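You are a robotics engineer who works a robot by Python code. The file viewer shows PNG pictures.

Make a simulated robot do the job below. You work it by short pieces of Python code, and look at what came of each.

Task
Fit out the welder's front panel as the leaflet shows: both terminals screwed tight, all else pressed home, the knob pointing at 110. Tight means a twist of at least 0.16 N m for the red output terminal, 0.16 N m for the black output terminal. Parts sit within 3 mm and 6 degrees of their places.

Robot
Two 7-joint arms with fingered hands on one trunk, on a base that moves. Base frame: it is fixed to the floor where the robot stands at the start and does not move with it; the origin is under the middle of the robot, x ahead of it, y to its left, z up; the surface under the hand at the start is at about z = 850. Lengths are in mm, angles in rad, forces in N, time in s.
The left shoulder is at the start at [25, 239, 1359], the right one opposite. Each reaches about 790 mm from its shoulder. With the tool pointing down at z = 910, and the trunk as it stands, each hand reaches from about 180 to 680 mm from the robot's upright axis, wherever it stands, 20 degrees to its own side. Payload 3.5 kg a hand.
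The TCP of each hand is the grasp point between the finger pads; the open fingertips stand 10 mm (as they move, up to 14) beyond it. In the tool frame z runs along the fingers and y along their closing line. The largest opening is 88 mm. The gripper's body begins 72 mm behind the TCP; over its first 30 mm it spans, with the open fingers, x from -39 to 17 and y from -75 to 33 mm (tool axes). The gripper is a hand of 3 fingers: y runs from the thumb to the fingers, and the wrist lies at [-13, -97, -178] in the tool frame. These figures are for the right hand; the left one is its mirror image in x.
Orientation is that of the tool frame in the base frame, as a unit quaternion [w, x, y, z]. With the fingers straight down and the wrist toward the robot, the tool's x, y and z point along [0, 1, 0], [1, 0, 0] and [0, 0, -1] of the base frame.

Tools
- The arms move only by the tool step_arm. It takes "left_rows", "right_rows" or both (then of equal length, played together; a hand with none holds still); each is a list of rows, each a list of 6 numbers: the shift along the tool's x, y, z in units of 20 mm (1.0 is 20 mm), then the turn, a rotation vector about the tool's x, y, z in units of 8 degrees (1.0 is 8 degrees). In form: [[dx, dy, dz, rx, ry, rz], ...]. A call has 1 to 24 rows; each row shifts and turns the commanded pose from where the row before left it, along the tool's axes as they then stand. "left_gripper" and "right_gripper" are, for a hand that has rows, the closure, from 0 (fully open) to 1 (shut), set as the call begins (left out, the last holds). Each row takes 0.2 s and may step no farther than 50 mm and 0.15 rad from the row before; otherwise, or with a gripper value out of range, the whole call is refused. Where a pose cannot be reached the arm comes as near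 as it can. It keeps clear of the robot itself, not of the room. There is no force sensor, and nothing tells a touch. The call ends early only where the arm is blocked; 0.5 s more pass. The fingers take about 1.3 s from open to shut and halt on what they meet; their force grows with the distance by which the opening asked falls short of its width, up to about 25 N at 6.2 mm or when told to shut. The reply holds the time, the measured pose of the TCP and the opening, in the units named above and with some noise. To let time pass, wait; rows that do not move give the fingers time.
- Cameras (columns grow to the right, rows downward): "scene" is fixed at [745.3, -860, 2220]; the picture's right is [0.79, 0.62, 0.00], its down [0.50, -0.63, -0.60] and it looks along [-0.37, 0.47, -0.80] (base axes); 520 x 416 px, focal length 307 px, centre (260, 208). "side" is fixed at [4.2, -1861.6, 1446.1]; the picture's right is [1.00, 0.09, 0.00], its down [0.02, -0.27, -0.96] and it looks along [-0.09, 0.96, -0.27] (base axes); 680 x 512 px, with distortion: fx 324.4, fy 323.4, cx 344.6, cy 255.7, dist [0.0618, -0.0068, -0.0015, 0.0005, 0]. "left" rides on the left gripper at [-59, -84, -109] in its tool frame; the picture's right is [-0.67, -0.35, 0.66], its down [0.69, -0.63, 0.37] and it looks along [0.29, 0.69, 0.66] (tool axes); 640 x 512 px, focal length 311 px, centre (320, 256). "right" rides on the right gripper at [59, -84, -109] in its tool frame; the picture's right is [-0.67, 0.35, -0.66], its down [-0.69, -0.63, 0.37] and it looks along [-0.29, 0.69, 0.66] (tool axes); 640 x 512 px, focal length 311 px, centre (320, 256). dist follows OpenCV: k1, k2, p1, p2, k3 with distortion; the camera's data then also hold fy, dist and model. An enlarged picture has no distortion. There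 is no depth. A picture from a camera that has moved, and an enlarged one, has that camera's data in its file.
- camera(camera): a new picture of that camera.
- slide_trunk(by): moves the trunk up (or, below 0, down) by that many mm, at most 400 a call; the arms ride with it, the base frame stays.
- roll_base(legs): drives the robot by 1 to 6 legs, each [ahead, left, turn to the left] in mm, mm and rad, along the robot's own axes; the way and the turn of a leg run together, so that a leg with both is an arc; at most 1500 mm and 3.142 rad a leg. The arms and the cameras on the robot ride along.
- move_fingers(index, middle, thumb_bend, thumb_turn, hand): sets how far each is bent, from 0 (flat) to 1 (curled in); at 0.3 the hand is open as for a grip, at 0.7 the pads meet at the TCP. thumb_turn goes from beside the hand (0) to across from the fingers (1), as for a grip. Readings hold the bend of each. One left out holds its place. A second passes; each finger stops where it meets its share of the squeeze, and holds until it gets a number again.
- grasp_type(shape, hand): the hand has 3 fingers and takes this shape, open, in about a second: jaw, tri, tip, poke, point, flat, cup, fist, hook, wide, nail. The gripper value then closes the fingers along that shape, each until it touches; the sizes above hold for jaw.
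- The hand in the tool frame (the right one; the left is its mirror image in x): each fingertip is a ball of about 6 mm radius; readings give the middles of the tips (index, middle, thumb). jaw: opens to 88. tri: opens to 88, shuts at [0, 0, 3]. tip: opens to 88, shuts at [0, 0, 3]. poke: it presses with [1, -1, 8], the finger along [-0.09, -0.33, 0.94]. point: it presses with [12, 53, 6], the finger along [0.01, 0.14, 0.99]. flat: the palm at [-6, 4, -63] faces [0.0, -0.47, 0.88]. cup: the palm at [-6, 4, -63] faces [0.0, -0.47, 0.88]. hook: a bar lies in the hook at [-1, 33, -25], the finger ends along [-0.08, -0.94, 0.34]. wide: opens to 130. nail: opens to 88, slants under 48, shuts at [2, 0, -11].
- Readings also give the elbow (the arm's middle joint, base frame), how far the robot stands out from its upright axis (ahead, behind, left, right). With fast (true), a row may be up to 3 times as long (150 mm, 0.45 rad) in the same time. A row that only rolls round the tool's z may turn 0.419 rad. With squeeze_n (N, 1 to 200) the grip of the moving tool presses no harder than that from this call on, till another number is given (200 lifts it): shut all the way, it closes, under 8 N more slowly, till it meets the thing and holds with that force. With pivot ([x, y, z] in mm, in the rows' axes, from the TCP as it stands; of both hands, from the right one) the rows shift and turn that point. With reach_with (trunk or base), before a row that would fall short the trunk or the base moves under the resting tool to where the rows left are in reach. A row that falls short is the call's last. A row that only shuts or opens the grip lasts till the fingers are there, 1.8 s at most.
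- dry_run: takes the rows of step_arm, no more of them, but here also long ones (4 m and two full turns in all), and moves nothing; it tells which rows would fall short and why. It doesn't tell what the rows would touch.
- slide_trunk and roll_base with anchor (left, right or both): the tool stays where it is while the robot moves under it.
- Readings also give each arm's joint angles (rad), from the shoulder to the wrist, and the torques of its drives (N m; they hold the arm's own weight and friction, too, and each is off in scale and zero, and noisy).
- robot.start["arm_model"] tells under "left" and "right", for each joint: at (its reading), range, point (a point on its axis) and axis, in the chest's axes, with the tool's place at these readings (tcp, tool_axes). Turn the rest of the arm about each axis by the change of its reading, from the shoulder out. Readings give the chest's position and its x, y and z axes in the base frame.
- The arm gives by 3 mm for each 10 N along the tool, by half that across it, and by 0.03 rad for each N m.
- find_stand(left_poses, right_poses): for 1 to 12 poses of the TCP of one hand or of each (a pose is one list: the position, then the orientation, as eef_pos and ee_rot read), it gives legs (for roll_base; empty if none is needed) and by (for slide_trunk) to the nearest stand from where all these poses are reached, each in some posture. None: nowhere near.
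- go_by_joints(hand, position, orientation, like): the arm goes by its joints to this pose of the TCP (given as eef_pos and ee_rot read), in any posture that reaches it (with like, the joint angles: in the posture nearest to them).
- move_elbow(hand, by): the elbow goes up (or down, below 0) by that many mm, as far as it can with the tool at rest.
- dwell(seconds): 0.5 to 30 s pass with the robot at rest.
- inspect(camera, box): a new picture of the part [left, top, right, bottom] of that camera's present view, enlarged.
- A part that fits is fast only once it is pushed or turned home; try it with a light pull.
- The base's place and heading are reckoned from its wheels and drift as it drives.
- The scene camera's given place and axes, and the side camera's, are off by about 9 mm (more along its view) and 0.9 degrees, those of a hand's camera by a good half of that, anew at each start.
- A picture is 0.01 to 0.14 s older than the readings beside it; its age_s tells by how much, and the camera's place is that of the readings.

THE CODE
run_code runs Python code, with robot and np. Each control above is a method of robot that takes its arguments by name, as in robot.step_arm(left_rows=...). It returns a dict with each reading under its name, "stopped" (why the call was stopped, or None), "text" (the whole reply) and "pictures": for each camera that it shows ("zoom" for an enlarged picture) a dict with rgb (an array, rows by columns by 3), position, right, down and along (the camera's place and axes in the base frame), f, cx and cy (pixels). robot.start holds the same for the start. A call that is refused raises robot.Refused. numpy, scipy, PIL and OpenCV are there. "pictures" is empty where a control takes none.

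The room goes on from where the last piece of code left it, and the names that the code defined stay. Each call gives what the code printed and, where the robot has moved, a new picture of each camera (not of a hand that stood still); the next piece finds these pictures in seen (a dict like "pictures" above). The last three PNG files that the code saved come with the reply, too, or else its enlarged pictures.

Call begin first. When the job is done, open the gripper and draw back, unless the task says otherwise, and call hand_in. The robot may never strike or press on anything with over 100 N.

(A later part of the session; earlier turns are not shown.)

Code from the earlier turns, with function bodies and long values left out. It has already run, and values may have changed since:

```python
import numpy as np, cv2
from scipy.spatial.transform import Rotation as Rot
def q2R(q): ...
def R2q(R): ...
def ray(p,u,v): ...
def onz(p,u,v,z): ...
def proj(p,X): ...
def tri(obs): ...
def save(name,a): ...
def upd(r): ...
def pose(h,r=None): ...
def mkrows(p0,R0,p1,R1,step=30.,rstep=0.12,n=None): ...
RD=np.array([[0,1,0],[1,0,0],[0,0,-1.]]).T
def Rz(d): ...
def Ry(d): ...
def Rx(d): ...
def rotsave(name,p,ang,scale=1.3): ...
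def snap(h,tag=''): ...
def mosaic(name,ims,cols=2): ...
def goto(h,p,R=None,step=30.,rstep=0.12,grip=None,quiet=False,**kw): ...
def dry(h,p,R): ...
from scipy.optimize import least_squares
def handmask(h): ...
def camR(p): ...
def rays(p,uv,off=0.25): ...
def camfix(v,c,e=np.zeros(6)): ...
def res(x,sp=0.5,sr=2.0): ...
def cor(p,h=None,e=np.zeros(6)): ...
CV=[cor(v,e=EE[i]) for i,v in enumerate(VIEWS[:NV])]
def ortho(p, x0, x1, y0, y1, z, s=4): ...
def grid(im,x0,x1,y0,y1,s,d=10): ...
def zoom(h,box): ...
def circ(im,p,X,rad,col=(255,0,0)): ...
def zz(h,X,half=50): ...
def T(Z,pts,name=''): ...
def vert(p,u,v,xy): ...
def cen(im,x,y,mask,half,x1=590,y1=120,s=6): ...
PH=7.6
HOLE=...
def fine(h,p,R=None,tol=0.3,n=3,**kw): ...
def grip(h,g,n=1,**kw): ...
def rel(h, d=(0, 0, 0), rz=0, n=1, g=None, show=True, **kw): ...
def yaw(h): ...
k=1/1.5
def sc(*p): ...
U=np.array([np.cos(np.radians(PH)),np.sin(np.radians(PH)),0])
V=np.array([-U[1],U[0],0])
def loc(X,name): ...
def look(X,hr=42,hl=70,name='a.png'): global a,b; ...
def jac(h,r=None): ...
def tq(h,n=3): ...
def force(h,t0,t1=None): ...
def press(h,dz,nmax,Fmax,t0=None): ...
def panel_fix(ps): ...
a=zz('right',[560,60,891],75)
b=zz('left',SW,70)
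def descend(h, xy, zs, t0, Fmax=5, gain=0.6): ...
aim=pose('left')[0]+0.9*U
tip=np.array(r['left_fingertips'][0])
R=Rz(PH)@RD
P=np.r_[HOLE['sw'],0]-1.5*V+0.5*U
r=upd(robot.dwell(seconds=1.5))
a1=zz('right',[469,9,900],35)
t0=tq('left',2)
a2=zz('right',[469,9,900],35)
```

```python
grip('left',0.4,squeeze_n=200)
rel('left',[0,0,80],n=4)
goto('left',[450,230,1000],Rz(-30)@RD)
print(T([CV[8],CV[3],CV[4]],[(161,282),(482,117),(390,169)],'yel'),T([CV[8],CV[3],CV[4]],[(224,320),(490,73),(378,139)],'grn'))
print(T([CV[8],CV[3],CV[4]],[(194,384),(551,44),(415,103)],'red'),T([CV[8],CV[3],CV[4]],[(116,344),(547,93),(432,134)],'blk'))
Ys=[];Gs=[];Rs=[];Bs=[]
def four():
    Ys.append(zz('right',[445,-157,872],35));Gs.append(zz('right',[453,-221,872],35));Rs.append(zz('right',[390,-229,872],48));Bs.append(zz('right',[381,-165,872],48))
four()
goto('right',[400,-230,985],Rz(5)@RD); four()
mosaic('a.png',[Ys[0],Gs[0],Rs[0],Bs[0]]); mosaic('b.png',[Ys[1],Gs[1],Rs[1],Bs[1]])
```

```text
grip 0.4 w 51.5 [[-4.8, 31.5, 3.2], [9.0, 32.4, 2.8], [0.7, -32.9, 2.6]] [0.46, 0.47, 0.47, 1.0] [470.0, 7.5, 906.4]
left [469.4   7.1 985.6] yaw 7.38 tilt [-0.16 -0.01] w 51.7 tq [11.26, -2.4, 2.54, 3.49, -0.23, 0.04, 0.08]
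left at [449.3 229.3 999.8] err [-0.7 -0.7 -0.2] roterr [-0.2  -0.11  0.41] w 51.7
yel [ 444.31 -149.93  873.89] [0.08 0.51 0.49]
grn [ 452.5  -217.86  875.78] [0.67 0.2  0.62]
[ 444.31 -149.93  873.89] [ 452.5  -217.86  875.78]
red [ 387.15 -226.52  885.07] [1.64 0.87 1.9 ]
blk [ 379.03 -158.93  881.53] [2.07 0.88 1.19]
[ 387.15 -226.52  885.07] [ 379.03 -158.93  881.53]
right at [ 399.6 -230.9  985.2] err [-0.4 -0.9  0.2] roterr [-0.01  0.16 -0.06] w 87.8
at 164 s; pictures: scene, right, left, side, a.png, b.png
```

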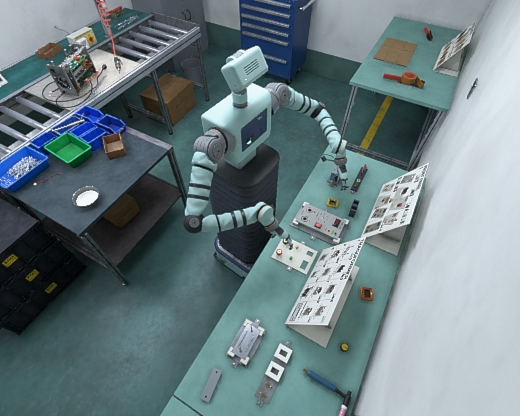

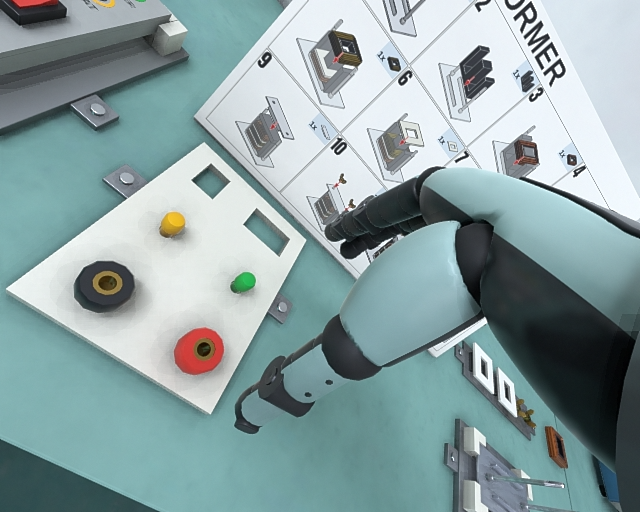

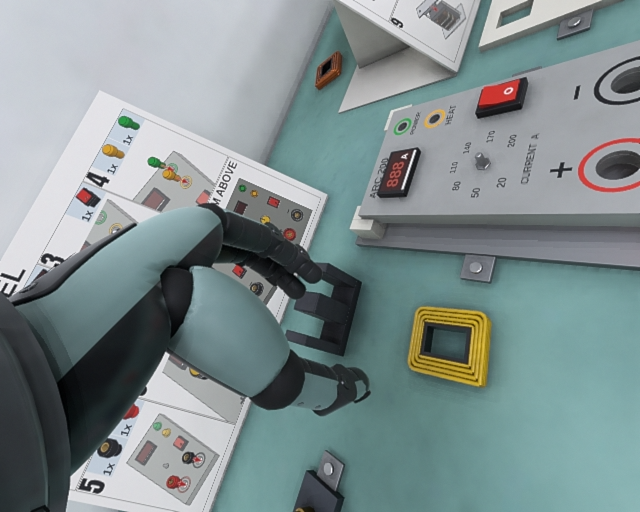

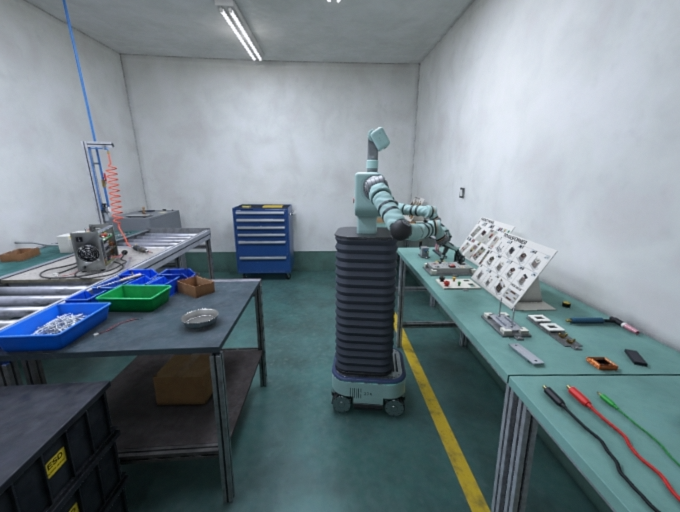

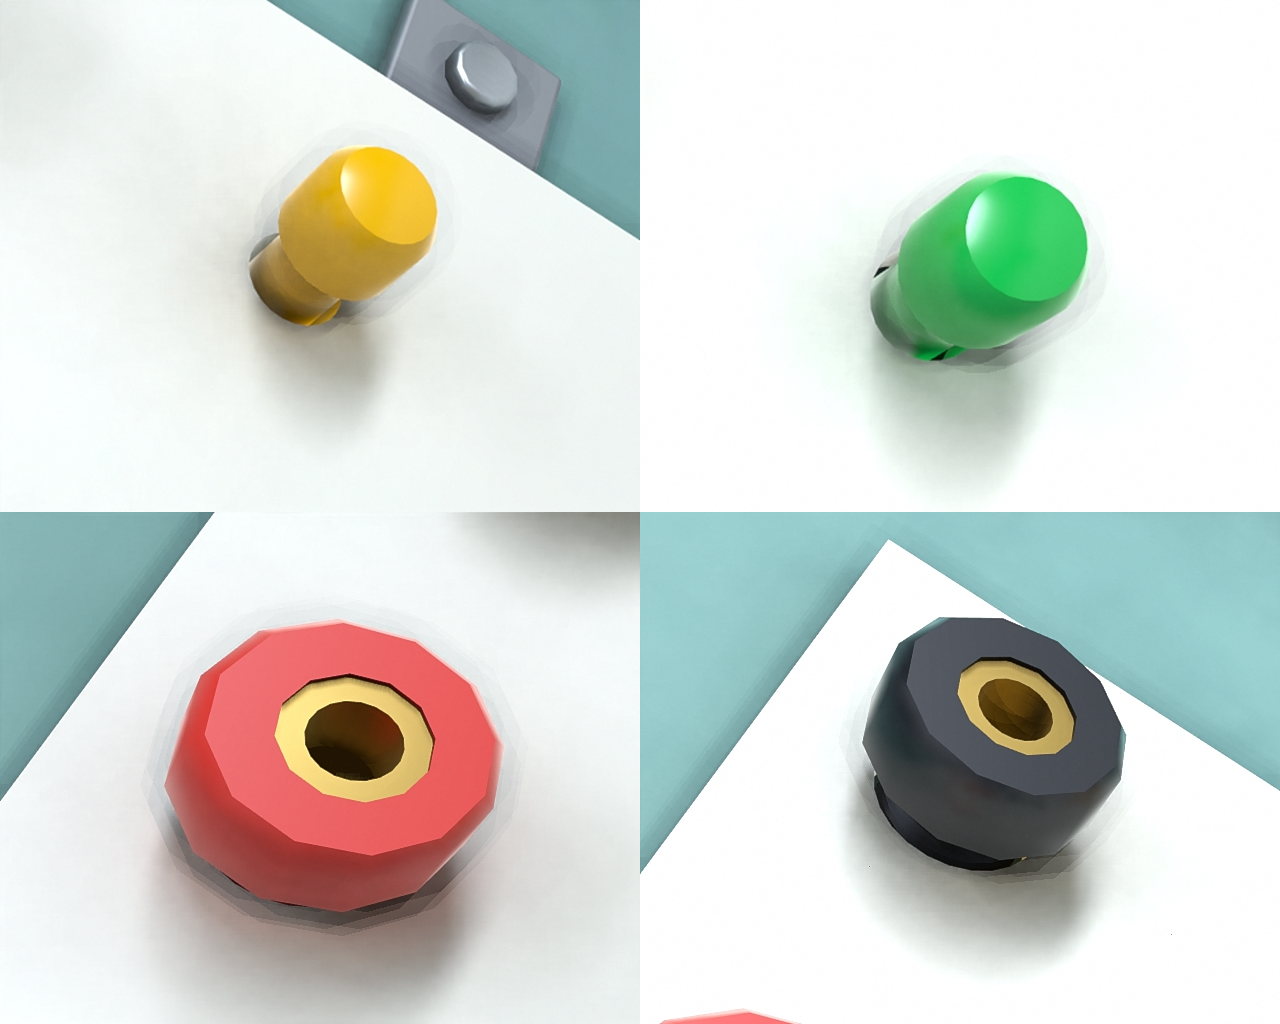

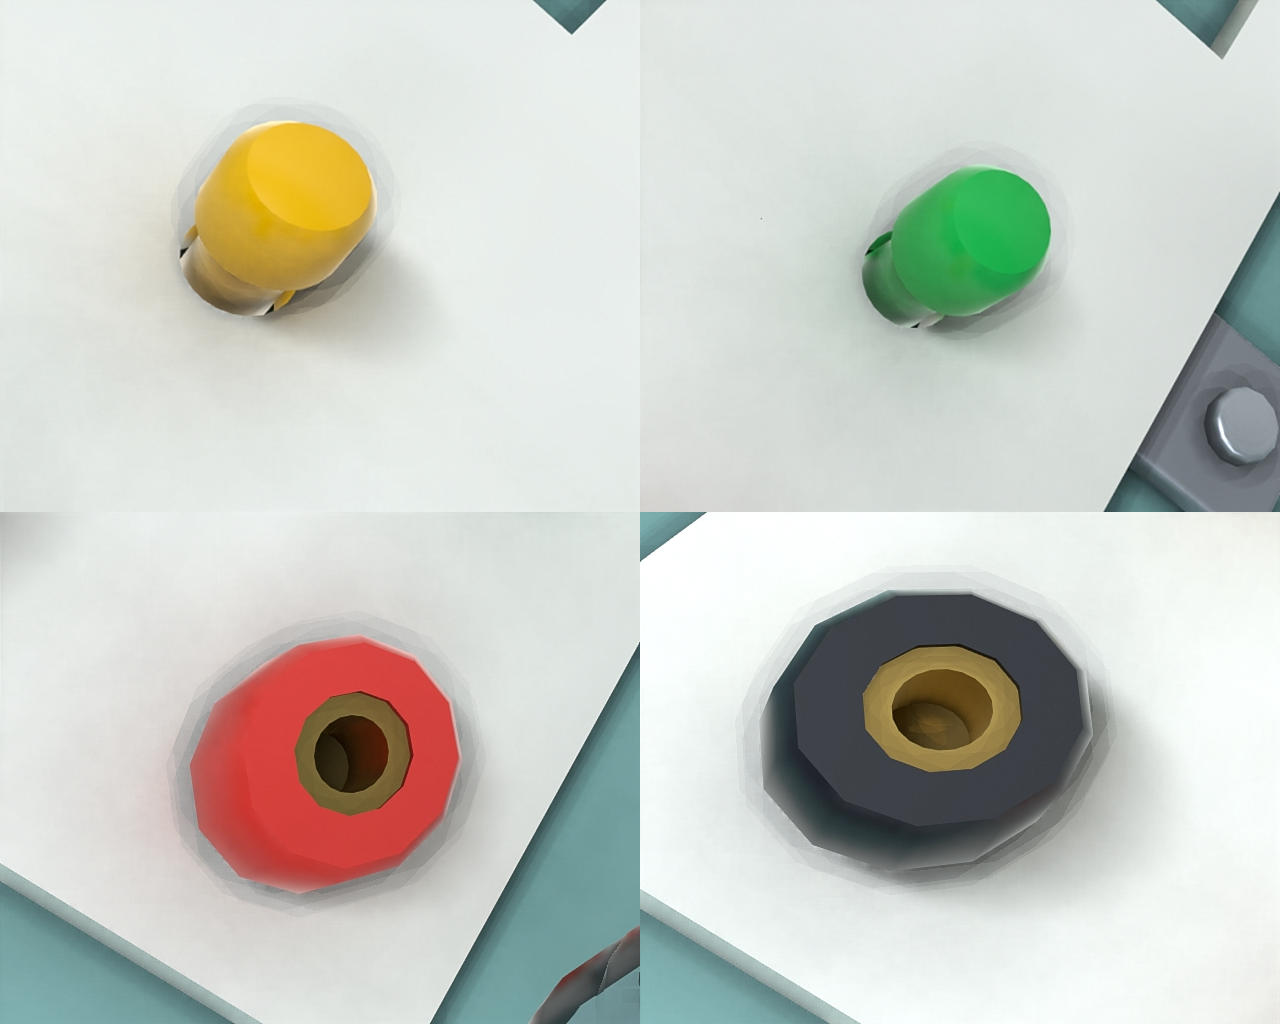

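```python
YT=T(Ys,[(389,195),(309,176)],'yel');GT=T(Gs,[(386,238),(362,221)],'grn');RT=T(Rs,[(354,229),(351,242)],'red');BT=T(Bs,[(376,198),(302,197)],'blk')
def ring(im,p,c,rad,col=(255,0,255),ax=None,s=1):
    t=np.linspace(0,2*np.pi,60); 
    if ax is None: e1,e2=np.array([1,0,0.]),np.array([0,1,0.])
    else:
        e1=np.cross(ax,[0,1,0]);e1/=np.linalg.norm(e1);e2=np.cross(ax,e1)
    X=np.array(c)+rad*(np.outer(np.cos(t),e1)+np.outer(np.sin(t),e2))
    uv=(proj(p,X)*s-.5)*16
    cv2.polylines(im,[uv.astype(np.int32)],True,col,1,cv2.LINE_AA,4)
ims=[]
for Z,C,prof in [(Ys,YT,[(0,5.2),(-2,6.5),(-12,6.5),(-20,5.2)]),(Gs,GT,[(0,5.2),(-2,6.5),(-12,6.5),(-20,5.2)]),(Rs,RT,[(0.5,14),(-1,15),(-14.5,15),(-22,10.5)]),(Bs,BT,[(0.5,14),(-1,15),(-14.5,15),(-22,10.5)])]:
    for z in Z:
        im=z['rgb'].copy()
        for dz,r_ in prof: ring(im,z,C+[0,0,dz],r_)
        ims.append(im)
mosaic('a.png',ims[:4]); mosaic('b.png',ims[4:])
print('holder',T([Bs[0],CV[8],CV[3]],[(248,27),(40,357),(576,128)]))
```

```text
yel [ 445.88 -150.74  879.6 ] [0.23 0.23]
grn [ 455.06 -220.15  879.76] [0.26 0.26]
red [ 390.7  -228.74  881.08] [0.32 0.32]
blk [ 381.52 -159.24  880.93] [0.28 0.28]
 [ 351.47 -127.42  857.11] [0.68 0.87 1.4 ]
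holder [ 351.47 -127.42  857.11]
at 164 s; pictures: a.png, b.png
```

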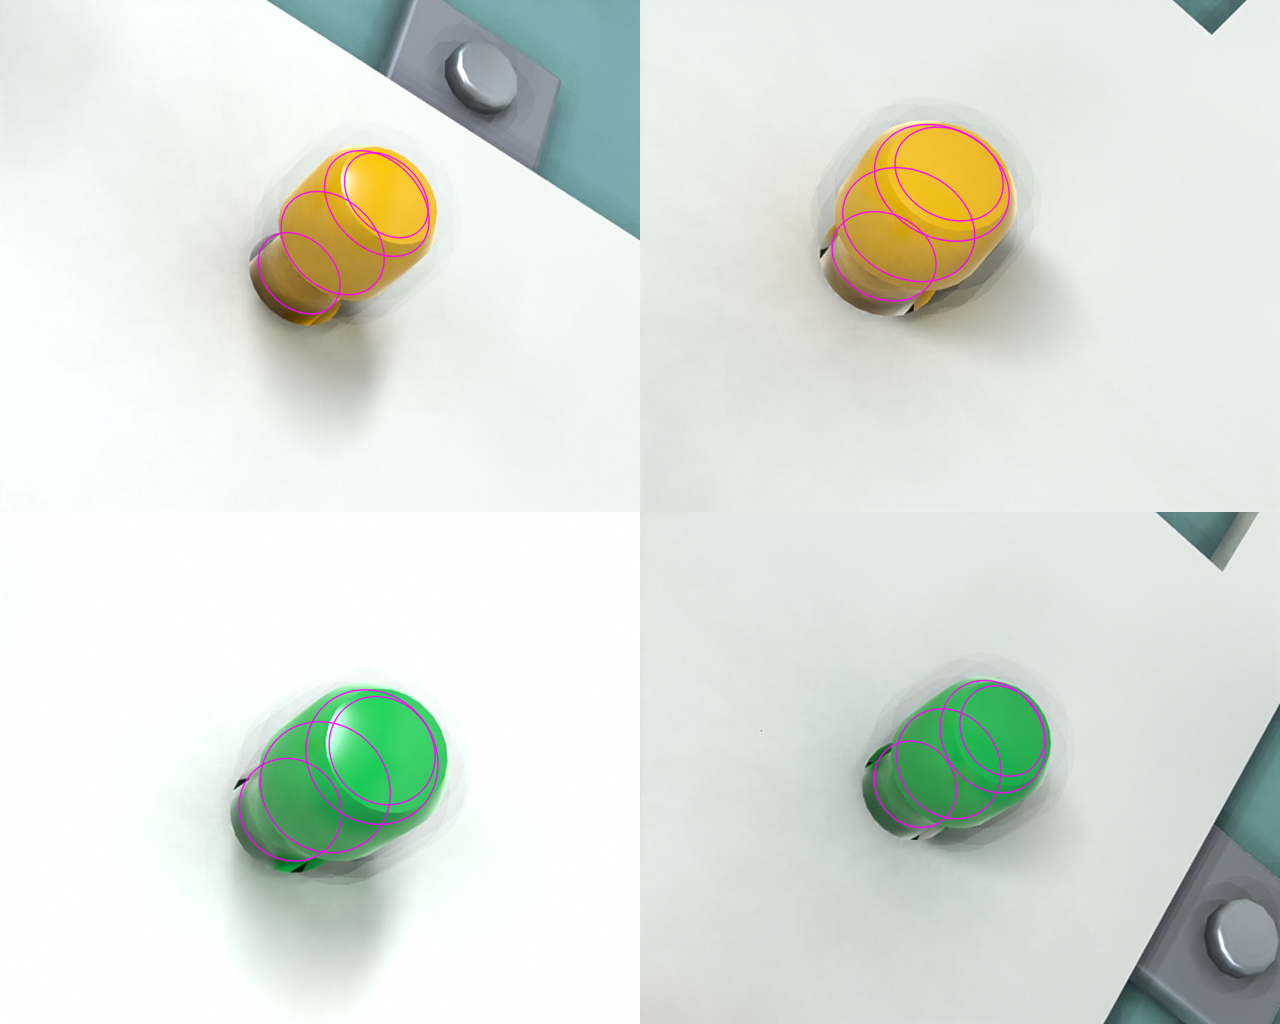

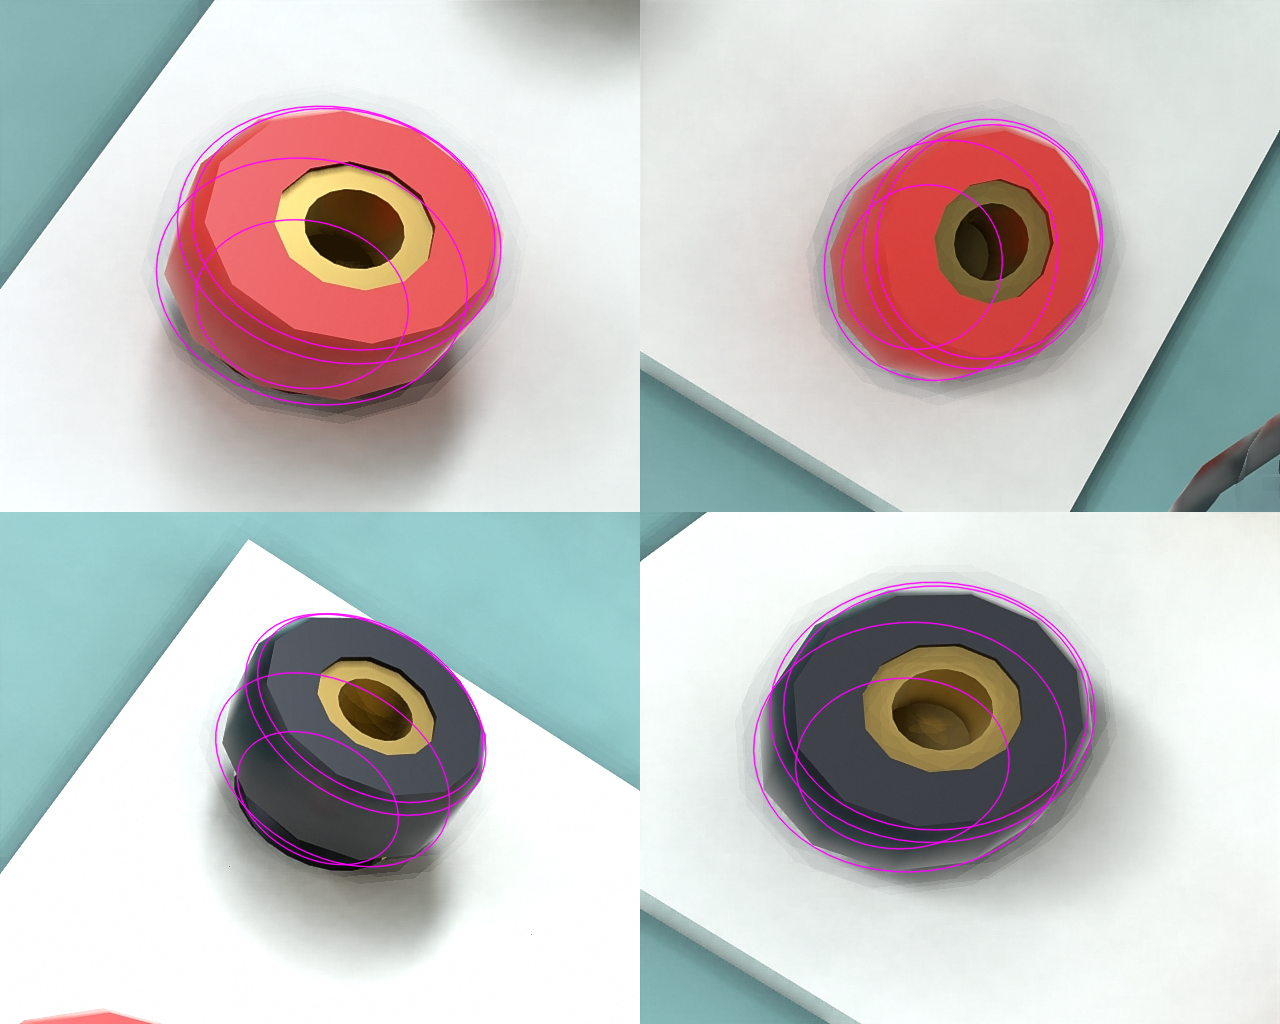

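```python
for sh in ('tri','jaw'):
    upd(robot.grasp_type(shape=sh,hand='right')); print(sh)
    for g in (0.5,0.67,0.76,0.85): grip('right',g,n=2)
```

```text
tri
grip 0.5 w 42.6 [[6.7, 28.2, 3.0], [-7.5, 26.8, 3.1], [-0.7, -27.9, 2.1]] [0.5, 0.51, 0.51, 1.0] [399.6, -231.0, 985.0]
grip 0.67 w 27.0 [[6.9, 20.1, 2.5], [-7.3, 20.6, 3.0], [0.5, -21.3, 3.2]] [0.57, 0.57, 0.6, 1.0] [399.6, -231.0, 985.0]
grip 0.76 w 20.1 [[6.9, 16.2, 4.4], [-7.1, 15.9, 3.3], [-0.7, -16.1, 2.3]] [0.6, 0.61, 0.61, 1.0] [399.6, -231.0, 985.0]
grip 0.85 w 12.5 [[6.7, 11.0, 3.3], [-7.3, 10.8, 3.1], [0.5, -10.6, 2.3]] [0.66, 0.66, 0.65, 1.0] [399.6, -231.0, 985.0]
jaw
grip 0.5 w 43.6 [[5.2, 27.8, 2.7], [-9.0, 28.4, 3.5], [-0.5, -28.2, 2.1]] [0.51, 0.5, 0.5, 1.0] [399.6, -231.0, 985.0]
grip 0.67 w 28.4 [[5.0, 20.1, 3.0], [-8.6, 21.7, 2.2], [-0.2, -20.1, 1.2]] [0.58, 0.57, 0.57, 1.0] [399.6, -231.0, 985.0]
grip 0.76 w 20.2 [[5.3, 15.1, 3.1], [-9.2, 15.9, 3.1], [-0.2, -15.9, 2.2]] [0.61, 0.61, 0.62, 1.0] [399.6, -231.0, 985.0]
grip 0.85 w 12.1 [[5.3, 11.6, 3.2], [-9.1, 12.4, 2.6], [0.2, -12.5, 3.7]] [0.65, 0.64, 0.65, 1.0] [399.6, -231.0, 985.0]
at 176 s; pictures: scene, right, side
```

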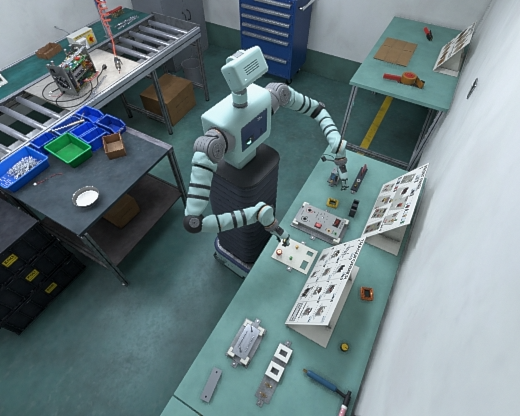

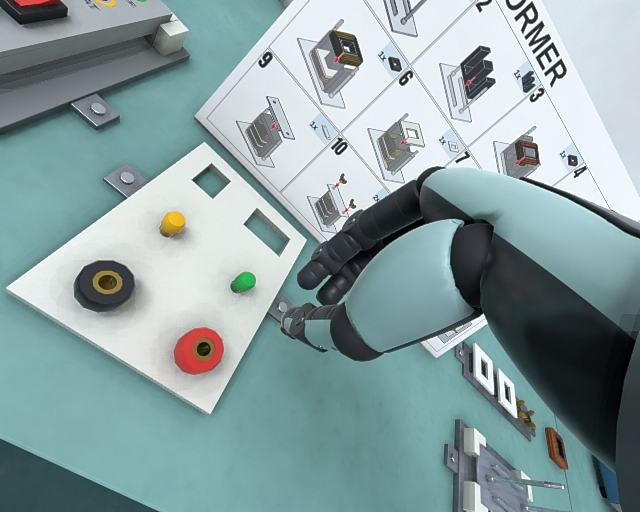

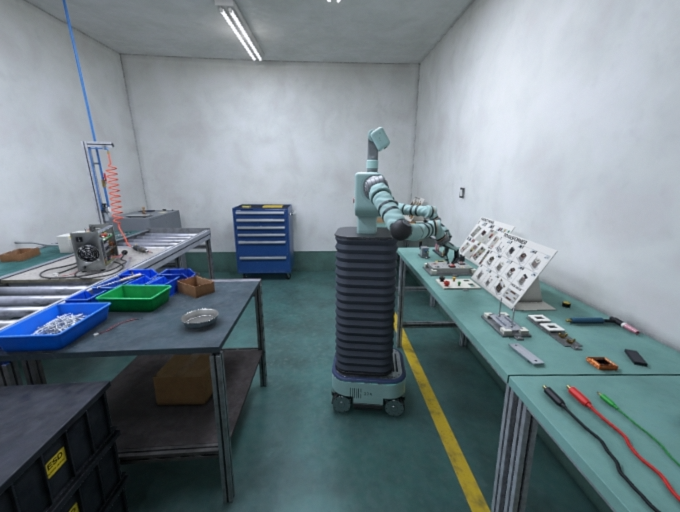

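```python
upd(robot.grasp_type(shape='tri',hand='right')); grip('right',0.64)
goto('left',[510,220,985],Rz(-70)@RD)
RL=Rz(20)@RD
def tcp_for(C,R,y=1.0,z=0): return np.array(C)-R@np.array([0,y,0])+[0,0,z]
goto('right',tcp_for(YT,RL,z=50),RL)
goto('right',tcp_for(YT,RL,z=15),RL,step=12)
fine('right',tcp_for(YT,RL,z=-3.5),RL,step=6,tol=0.8,n=2)
a=zz('right',YT,65); b=zz('left',YT,35); mosaic('a.png',[a,b])
```

```text
grip 0.64 w 29.1 [[7.0, 20.1, 3.1], [-7.1, 21.5, 2.9], [0.6, -20.7, 1.3]] [0.57, 0.56, 0.57, 1.0] [399.6, -231.0, 985.0]
left at [509.1 220.  984.3] err [-0.9  0.  -0.7] roterr [ 0.21  0.15 -0.08] w 51.7
right at [ 444.9 -150.3  929.8] err [-0.04  0.79  0.2 ] roterr [-0.29 -0.22 -0.05] w 30.8
right at [ 445.4 -152.1  895.3] err [ 0.46 -1.01  0.7 ] roterr [0.01 0.41 0.11] w 30.8
right at [ 444.5 -151.1  877.9] err [-0.44 -0.01  1.8 ] roterr [-0.2  -0.28 -0.05] w 30.8
at 186 s; pictures: scene, right, left, side, a.png
```

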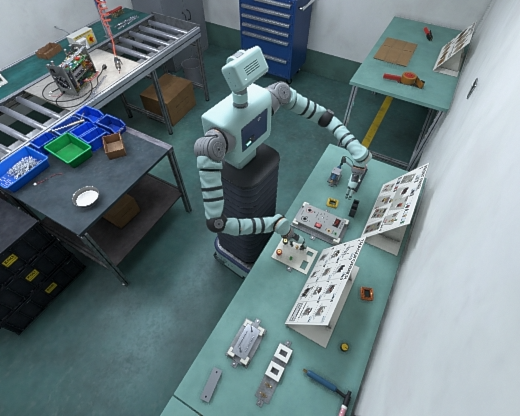

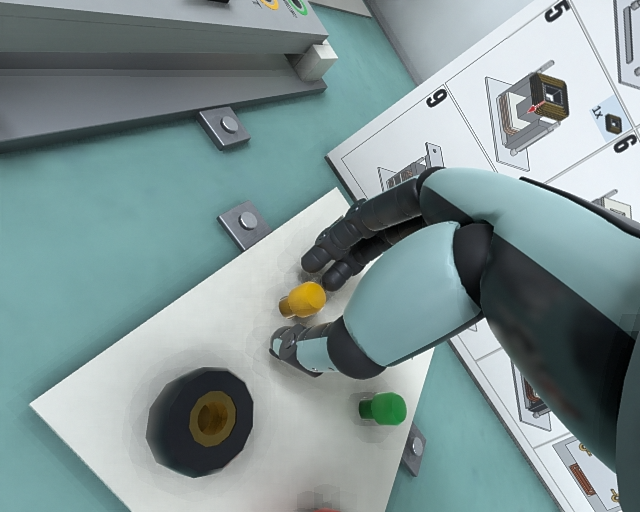

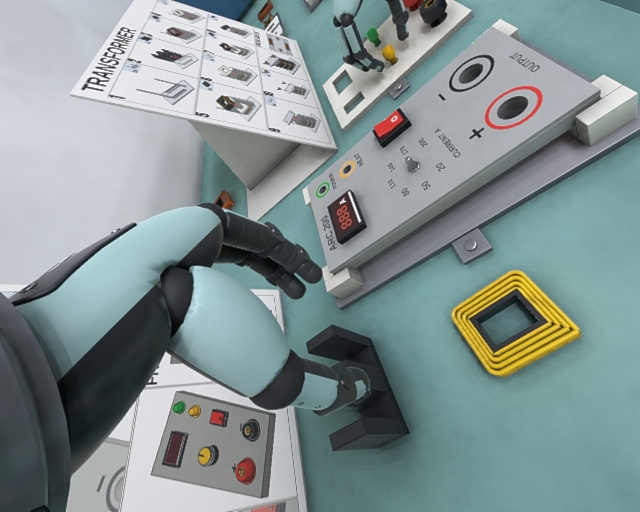

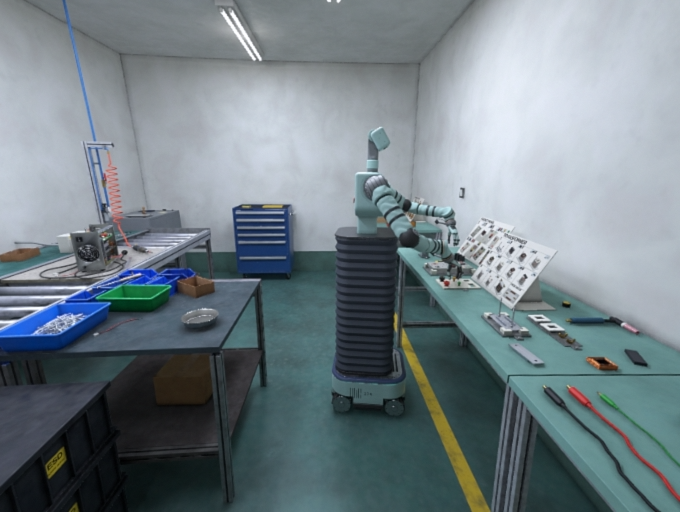

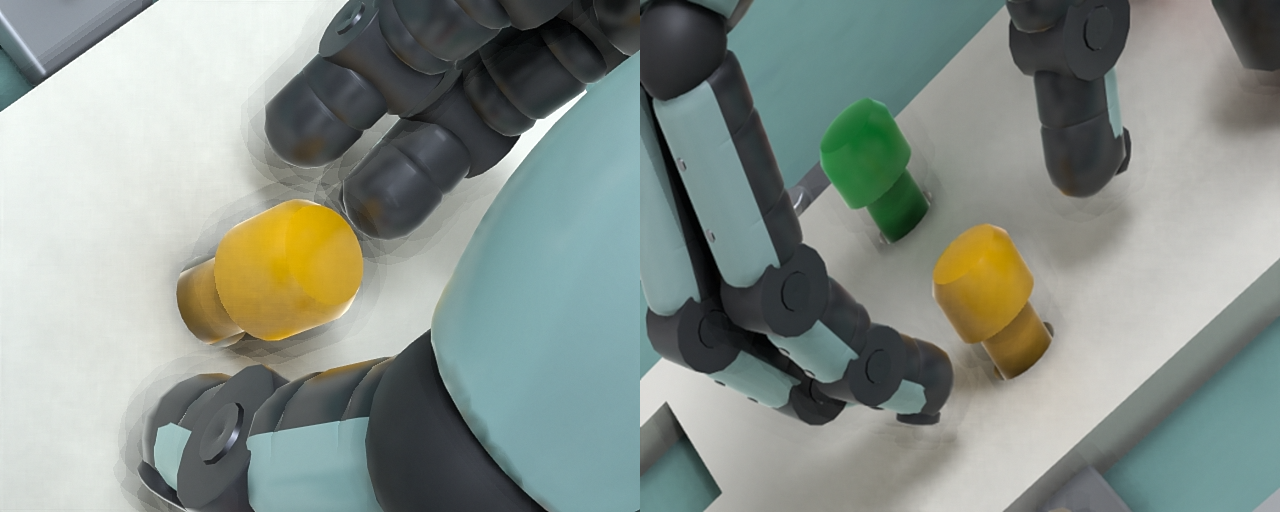

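```python
rel('right',[0,0,-1.2])
grip('right',1.0,squeeze_n=4); grip('right',1.0,n=3,squeeze_n=8)
a1=zz('right',YT,65); b1=zz('left',YT,35)
offY=YT-pose('right')[0]; print(offY)
rel('right',[0,0,16],n=4); rel('right',[0,0,30],n=3)
X=pose('right')[0]
a=zz('right',X,65); b=zz('left',X,35); mosaic('a.png',[a1,b1,a,b])
```

```text
right [ 444.7 -151.4  877.6] yaw 19.95 tilt [ 0.28 -0.2 ] w 30.8 tq [6.73, 4.18, 3.51, 2.18, -0.11, 0.26, -0.07]
grip 1.0 w 7.7 [[8.6, 7.2, 4.3], [-6.6, 9.6, 3.2], [0.6, -12.8, 2.2]] [0.67, 0.67, 0.64, 1.0] [444.3, -151.9, 876.8]
grip 1.0 w 7.5 [[7.7, 6.0, 4.5], [-7.1, 9.3, 3.5], [-0.3, -12.1, 1.9]] [0.68, 0.67, 0.64, 1.0] [444.5, -151.7, 876.8]
[1.38 0.96 2.8 ]
right [ 445.2 -152.1  892.7] yaw 19.95 tilt [ 0.28 -0.2 ] w 7.0 tq [7.0, 3.91, 3.63, 2.11, -0.08, 0.16, -0.06]
right [ 442.9 -151.3  922.7] yaw 19.95 tilt [ 0.28 -0.2 ] w 7.0 tq [6.76, 4.39, 3.88, 2.12, -0.09, 0.23, -0.09]
at 191 s; pictures: scene, right, side, a.png
```

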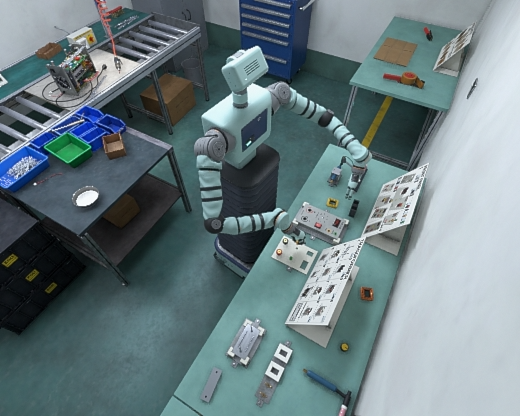

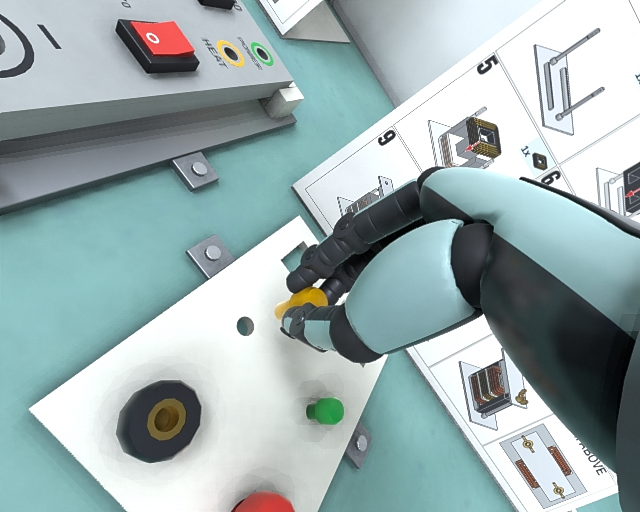

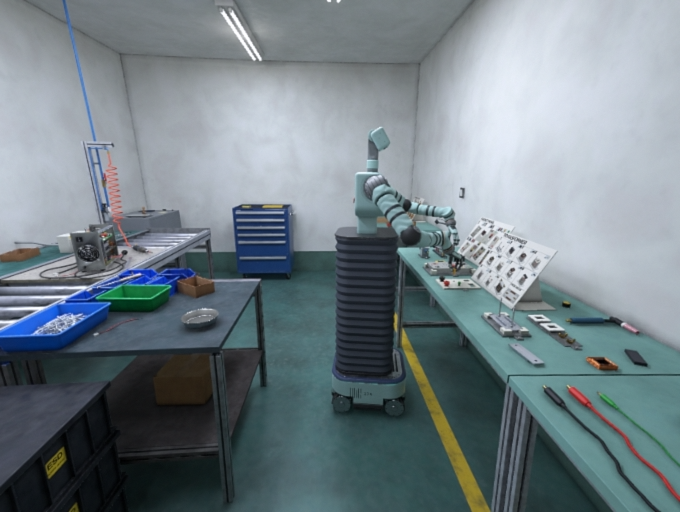

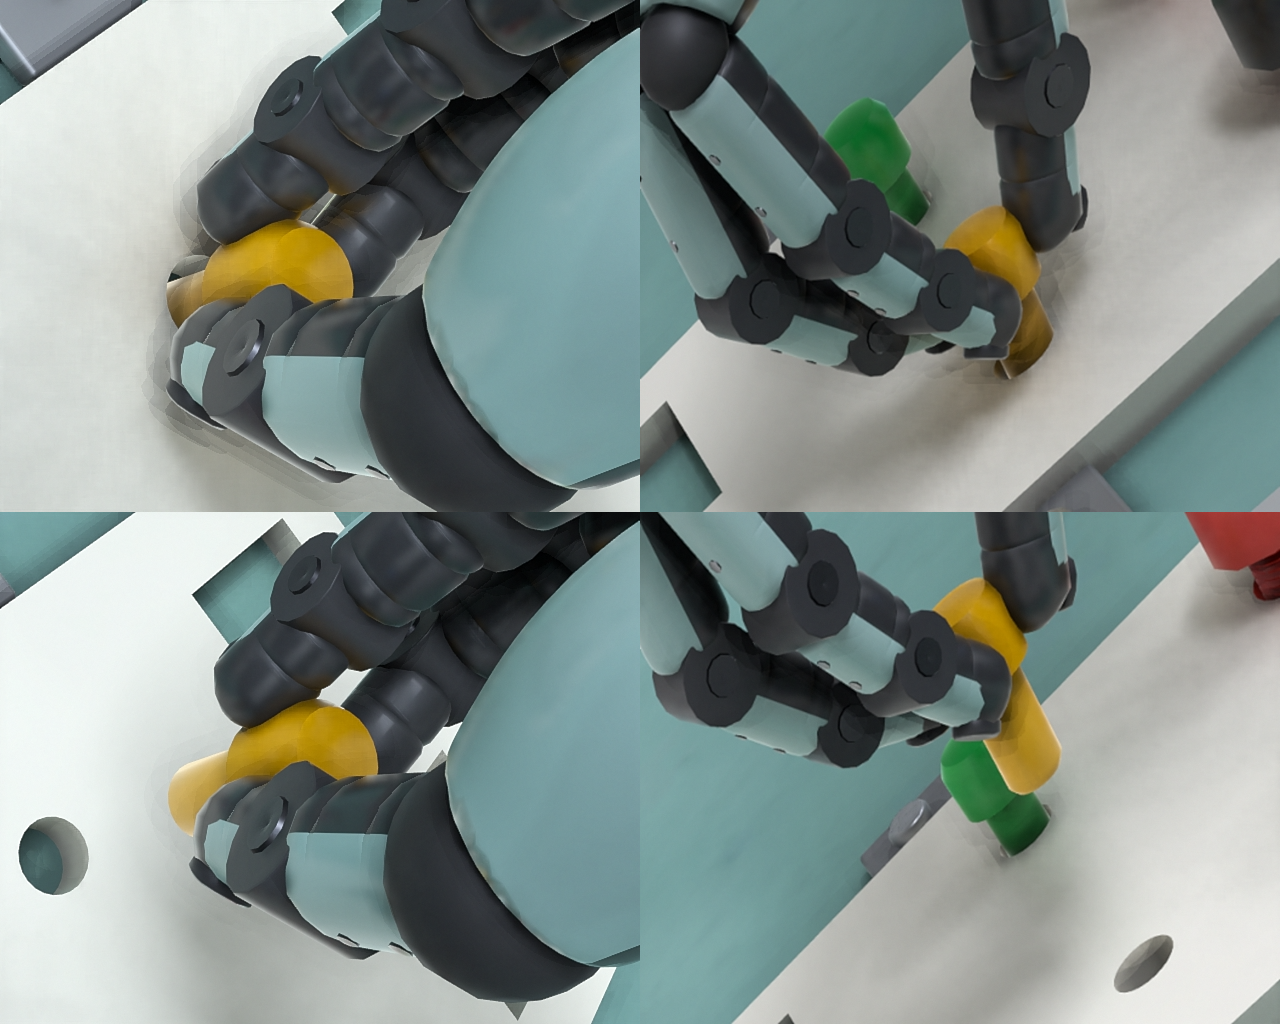

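```python
goto('right',[460,-110,960],RL)
goto('right',np.r_[HOLE['yel'],955],RL)
goto('right',np.r_[HOLE['yel'],925],RL,step=10)
look(np.r_[HOLE['yel'],908],hr=60,hl=35)
```

```text
right at [ 460.  -111.   960.1] err [ 0.  -1.   0.1] roterr [0.16 0.03 0.04] w 7.0
right at [529.3  19.  954.7] err [ 0.6   1.83 -0.3 ] roterr [0.16 0.03 0.04] w 7.4
right at [531.3  15.8 925.1] err [ 2.6  -1.37  0.1 ] roterr [0.16 0.03 0.04] w 7.4
at 195 s; pictures: scene, right, side, a.png
```

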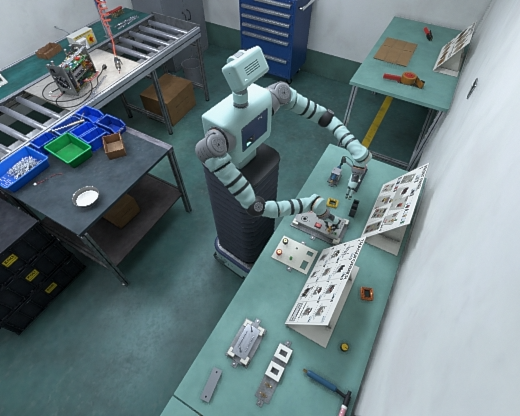

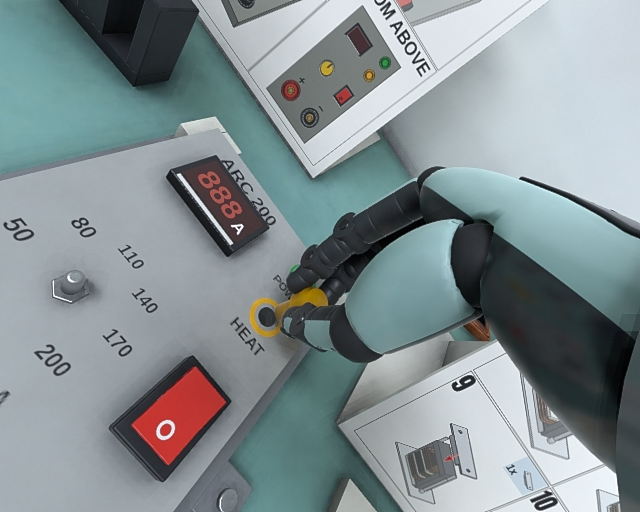

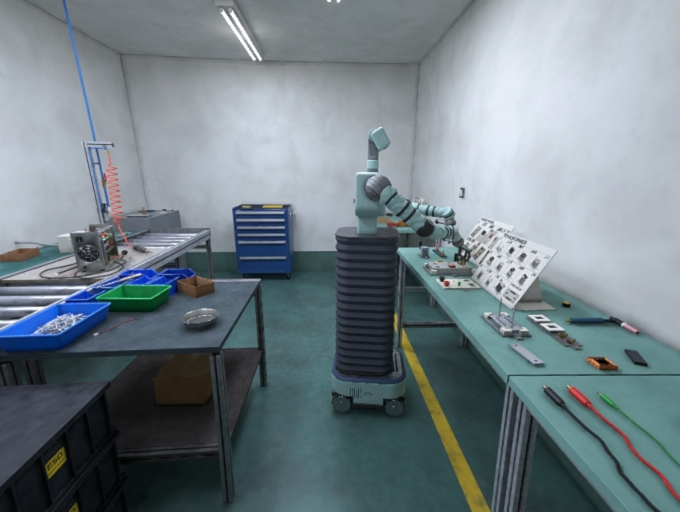

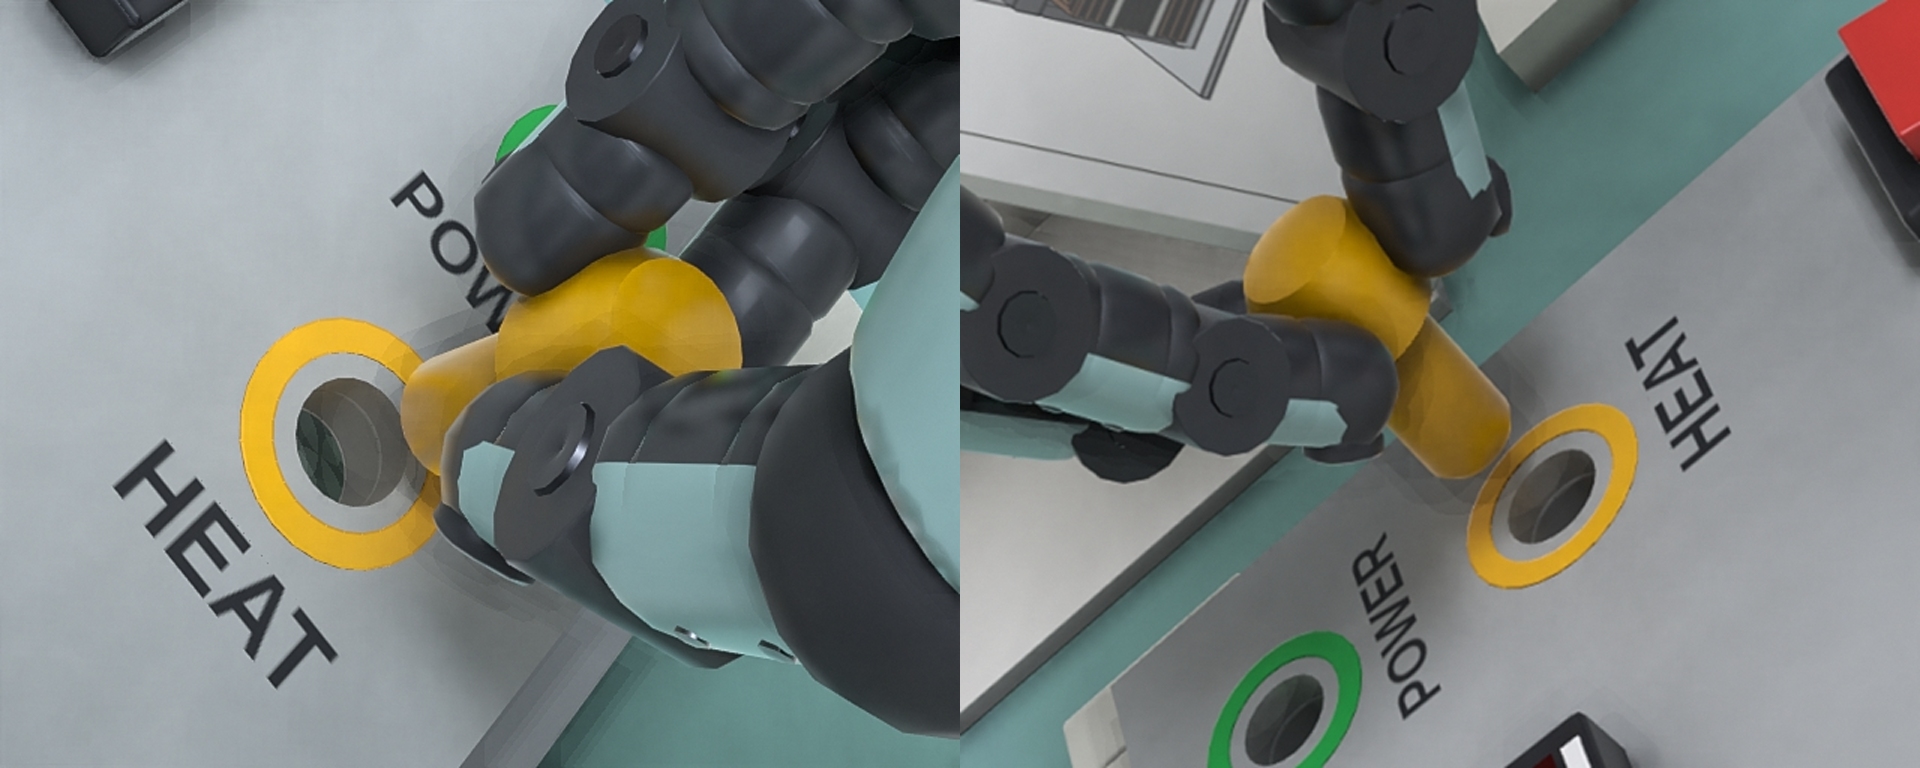

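```python
def fitcyl(obs,X0,dims,free=(),ax0=(0,0)):
    # obs: (pic,kind,[pts]) ; kind=('c',rname,zname) circle or ('s',rname) side
    def unpack(x):
        ax=np.array([x[3],x[4],1.]);ax/=np.linalg.norm(ax); d=dict(dims); d.update({n:x[5+i] for i,n in enumerate(free)}); return x[:3],ax,d
    def f(x):
        C,ax,d=unpack(x); out=[]
        for p,kind,pts in obs:
            for u,v in pts:
                o,dr=ray(p,u*k,v*k)
                if kind[0]=='s':
                    n=np.cross(dr,ax); out.append(abs((o-C)@n)/np.linalg.norm(n)-d[kind[1]])
                else:
                    c=C-ax*d[kind[2]]; X=o+dr*((c-o)@ax)/(dr@ax); out.append((np.linalg.norm(X-c)-d[kind[1]])*0.8)
        out+= [(x[5+i]-dims[n])*0.2 for i,n in enumerate(free)]
        return np.array(out)
    s=least_squares(f,np.r_[X0,ax0,[dims[n] for n in free]])
    C,ax,d=unpack(s.x); print('top',C,'tilt deg',np.degrees(ax[:2]),{n:round(d[n],2) for n in free},'rms',round(np.sqrt(np.mean(s.fun**2)),2)); return C,ax,d
LD=dict(rt=5.7,z0=0,rh=7,zh=12,rs=4.85,rb=4.7,zb=26)
obs=[(a,('c','rt','z0'),[(612,295),(660,258),(720,292),(741,350)]),(a,('c','rh','zh'),[(497,350),(512,305)]),(a,('c','rb','zb'),[(401,410),(412,372),(420,458)]),(a,('s','rs'),[(450,351),(490,336)]),
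(b,('c','rt','z0'),[(372,196),(386,225),(350,280),(305,303),(288,270),(325,215)]),(b,('c','rh','zh'),[(469,300),(458,332),(438,357)]),(b,('c','rb','zb'),[(549,412),(546,440),(520,470),(490,478)]),(b,('s','rs'),[(500,353),(533,392),(440,432),(465,462)])]
C,ax,d=fitcyl(obs,pose('right')[0]+[0,0,2],LD,free=('rt','rh','zh','rs','rb','zb'))
H=T([a,b],sc((351,442),(591,497)),'hole')
print('bottom',C-ax*d['zb'],'tcp',pose('right')[0])
```

```text
top [529.26  14.77 929.26] tilt deg [-3.25 -1.67] {'rt': np.float64(5.82), 'rh': np.float64(7.43), 'zh': np.float64(11.23), 'rs': np.float64(4.61), 'rb': np.float64(4.92), 'zb': np.float64(28.49)} rms 0.17
hole [528.71  17.03 890.1 ] [0.47 0.47]
bottom [530.88  15.6  900.82] tcp [531.3  15.8 925.1]
at 195 s; pictures: none, as the robot has not moved
```

```python
def upright(h,C,ax,zb):
    p,R=pose(h); Bt=R.T@(C-ax*zb-p)
    rv=np.cross(ax,[0,0,1.]); Rc=Rot.from_rotvec(rv/np.linalg.norm(rv)*np.arcsin(np.linalg.norm(rv))).as_matrix()
    return Bt,Rc@R
def settle(h,P,R,tol=0.5,n=5,gain=0.7):
    goto(h,P,R,step=4,quiet=True)
    for i in range(n):
        p,Rn=pose(h); e=P-p
        if np.linalg.norm(e[:2])<tol and abs(e[2])<1.5: break
        rel(h,e*gain,show=False)
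    p,Rn=pose(h); print('settled',p,'err',p-P,np.rad2deg(Rot.from_matrix(Rn@R.T).as_rotvec()))
Bt,RU=upright('right',C,ax,d['zb'])
P=H+[0,0,4]-RU@Bt
settle('right',P,RU)
look(np.r_[HOLE['yel'],905],hr=60,hl=35)
```

```text
settled [530.3  18.1 917.2] err [-0.21  0.16 -1.1 ] [-0.17  0.12 -0.25]
at 199 s; pictures: scene, right, side, a.png
```

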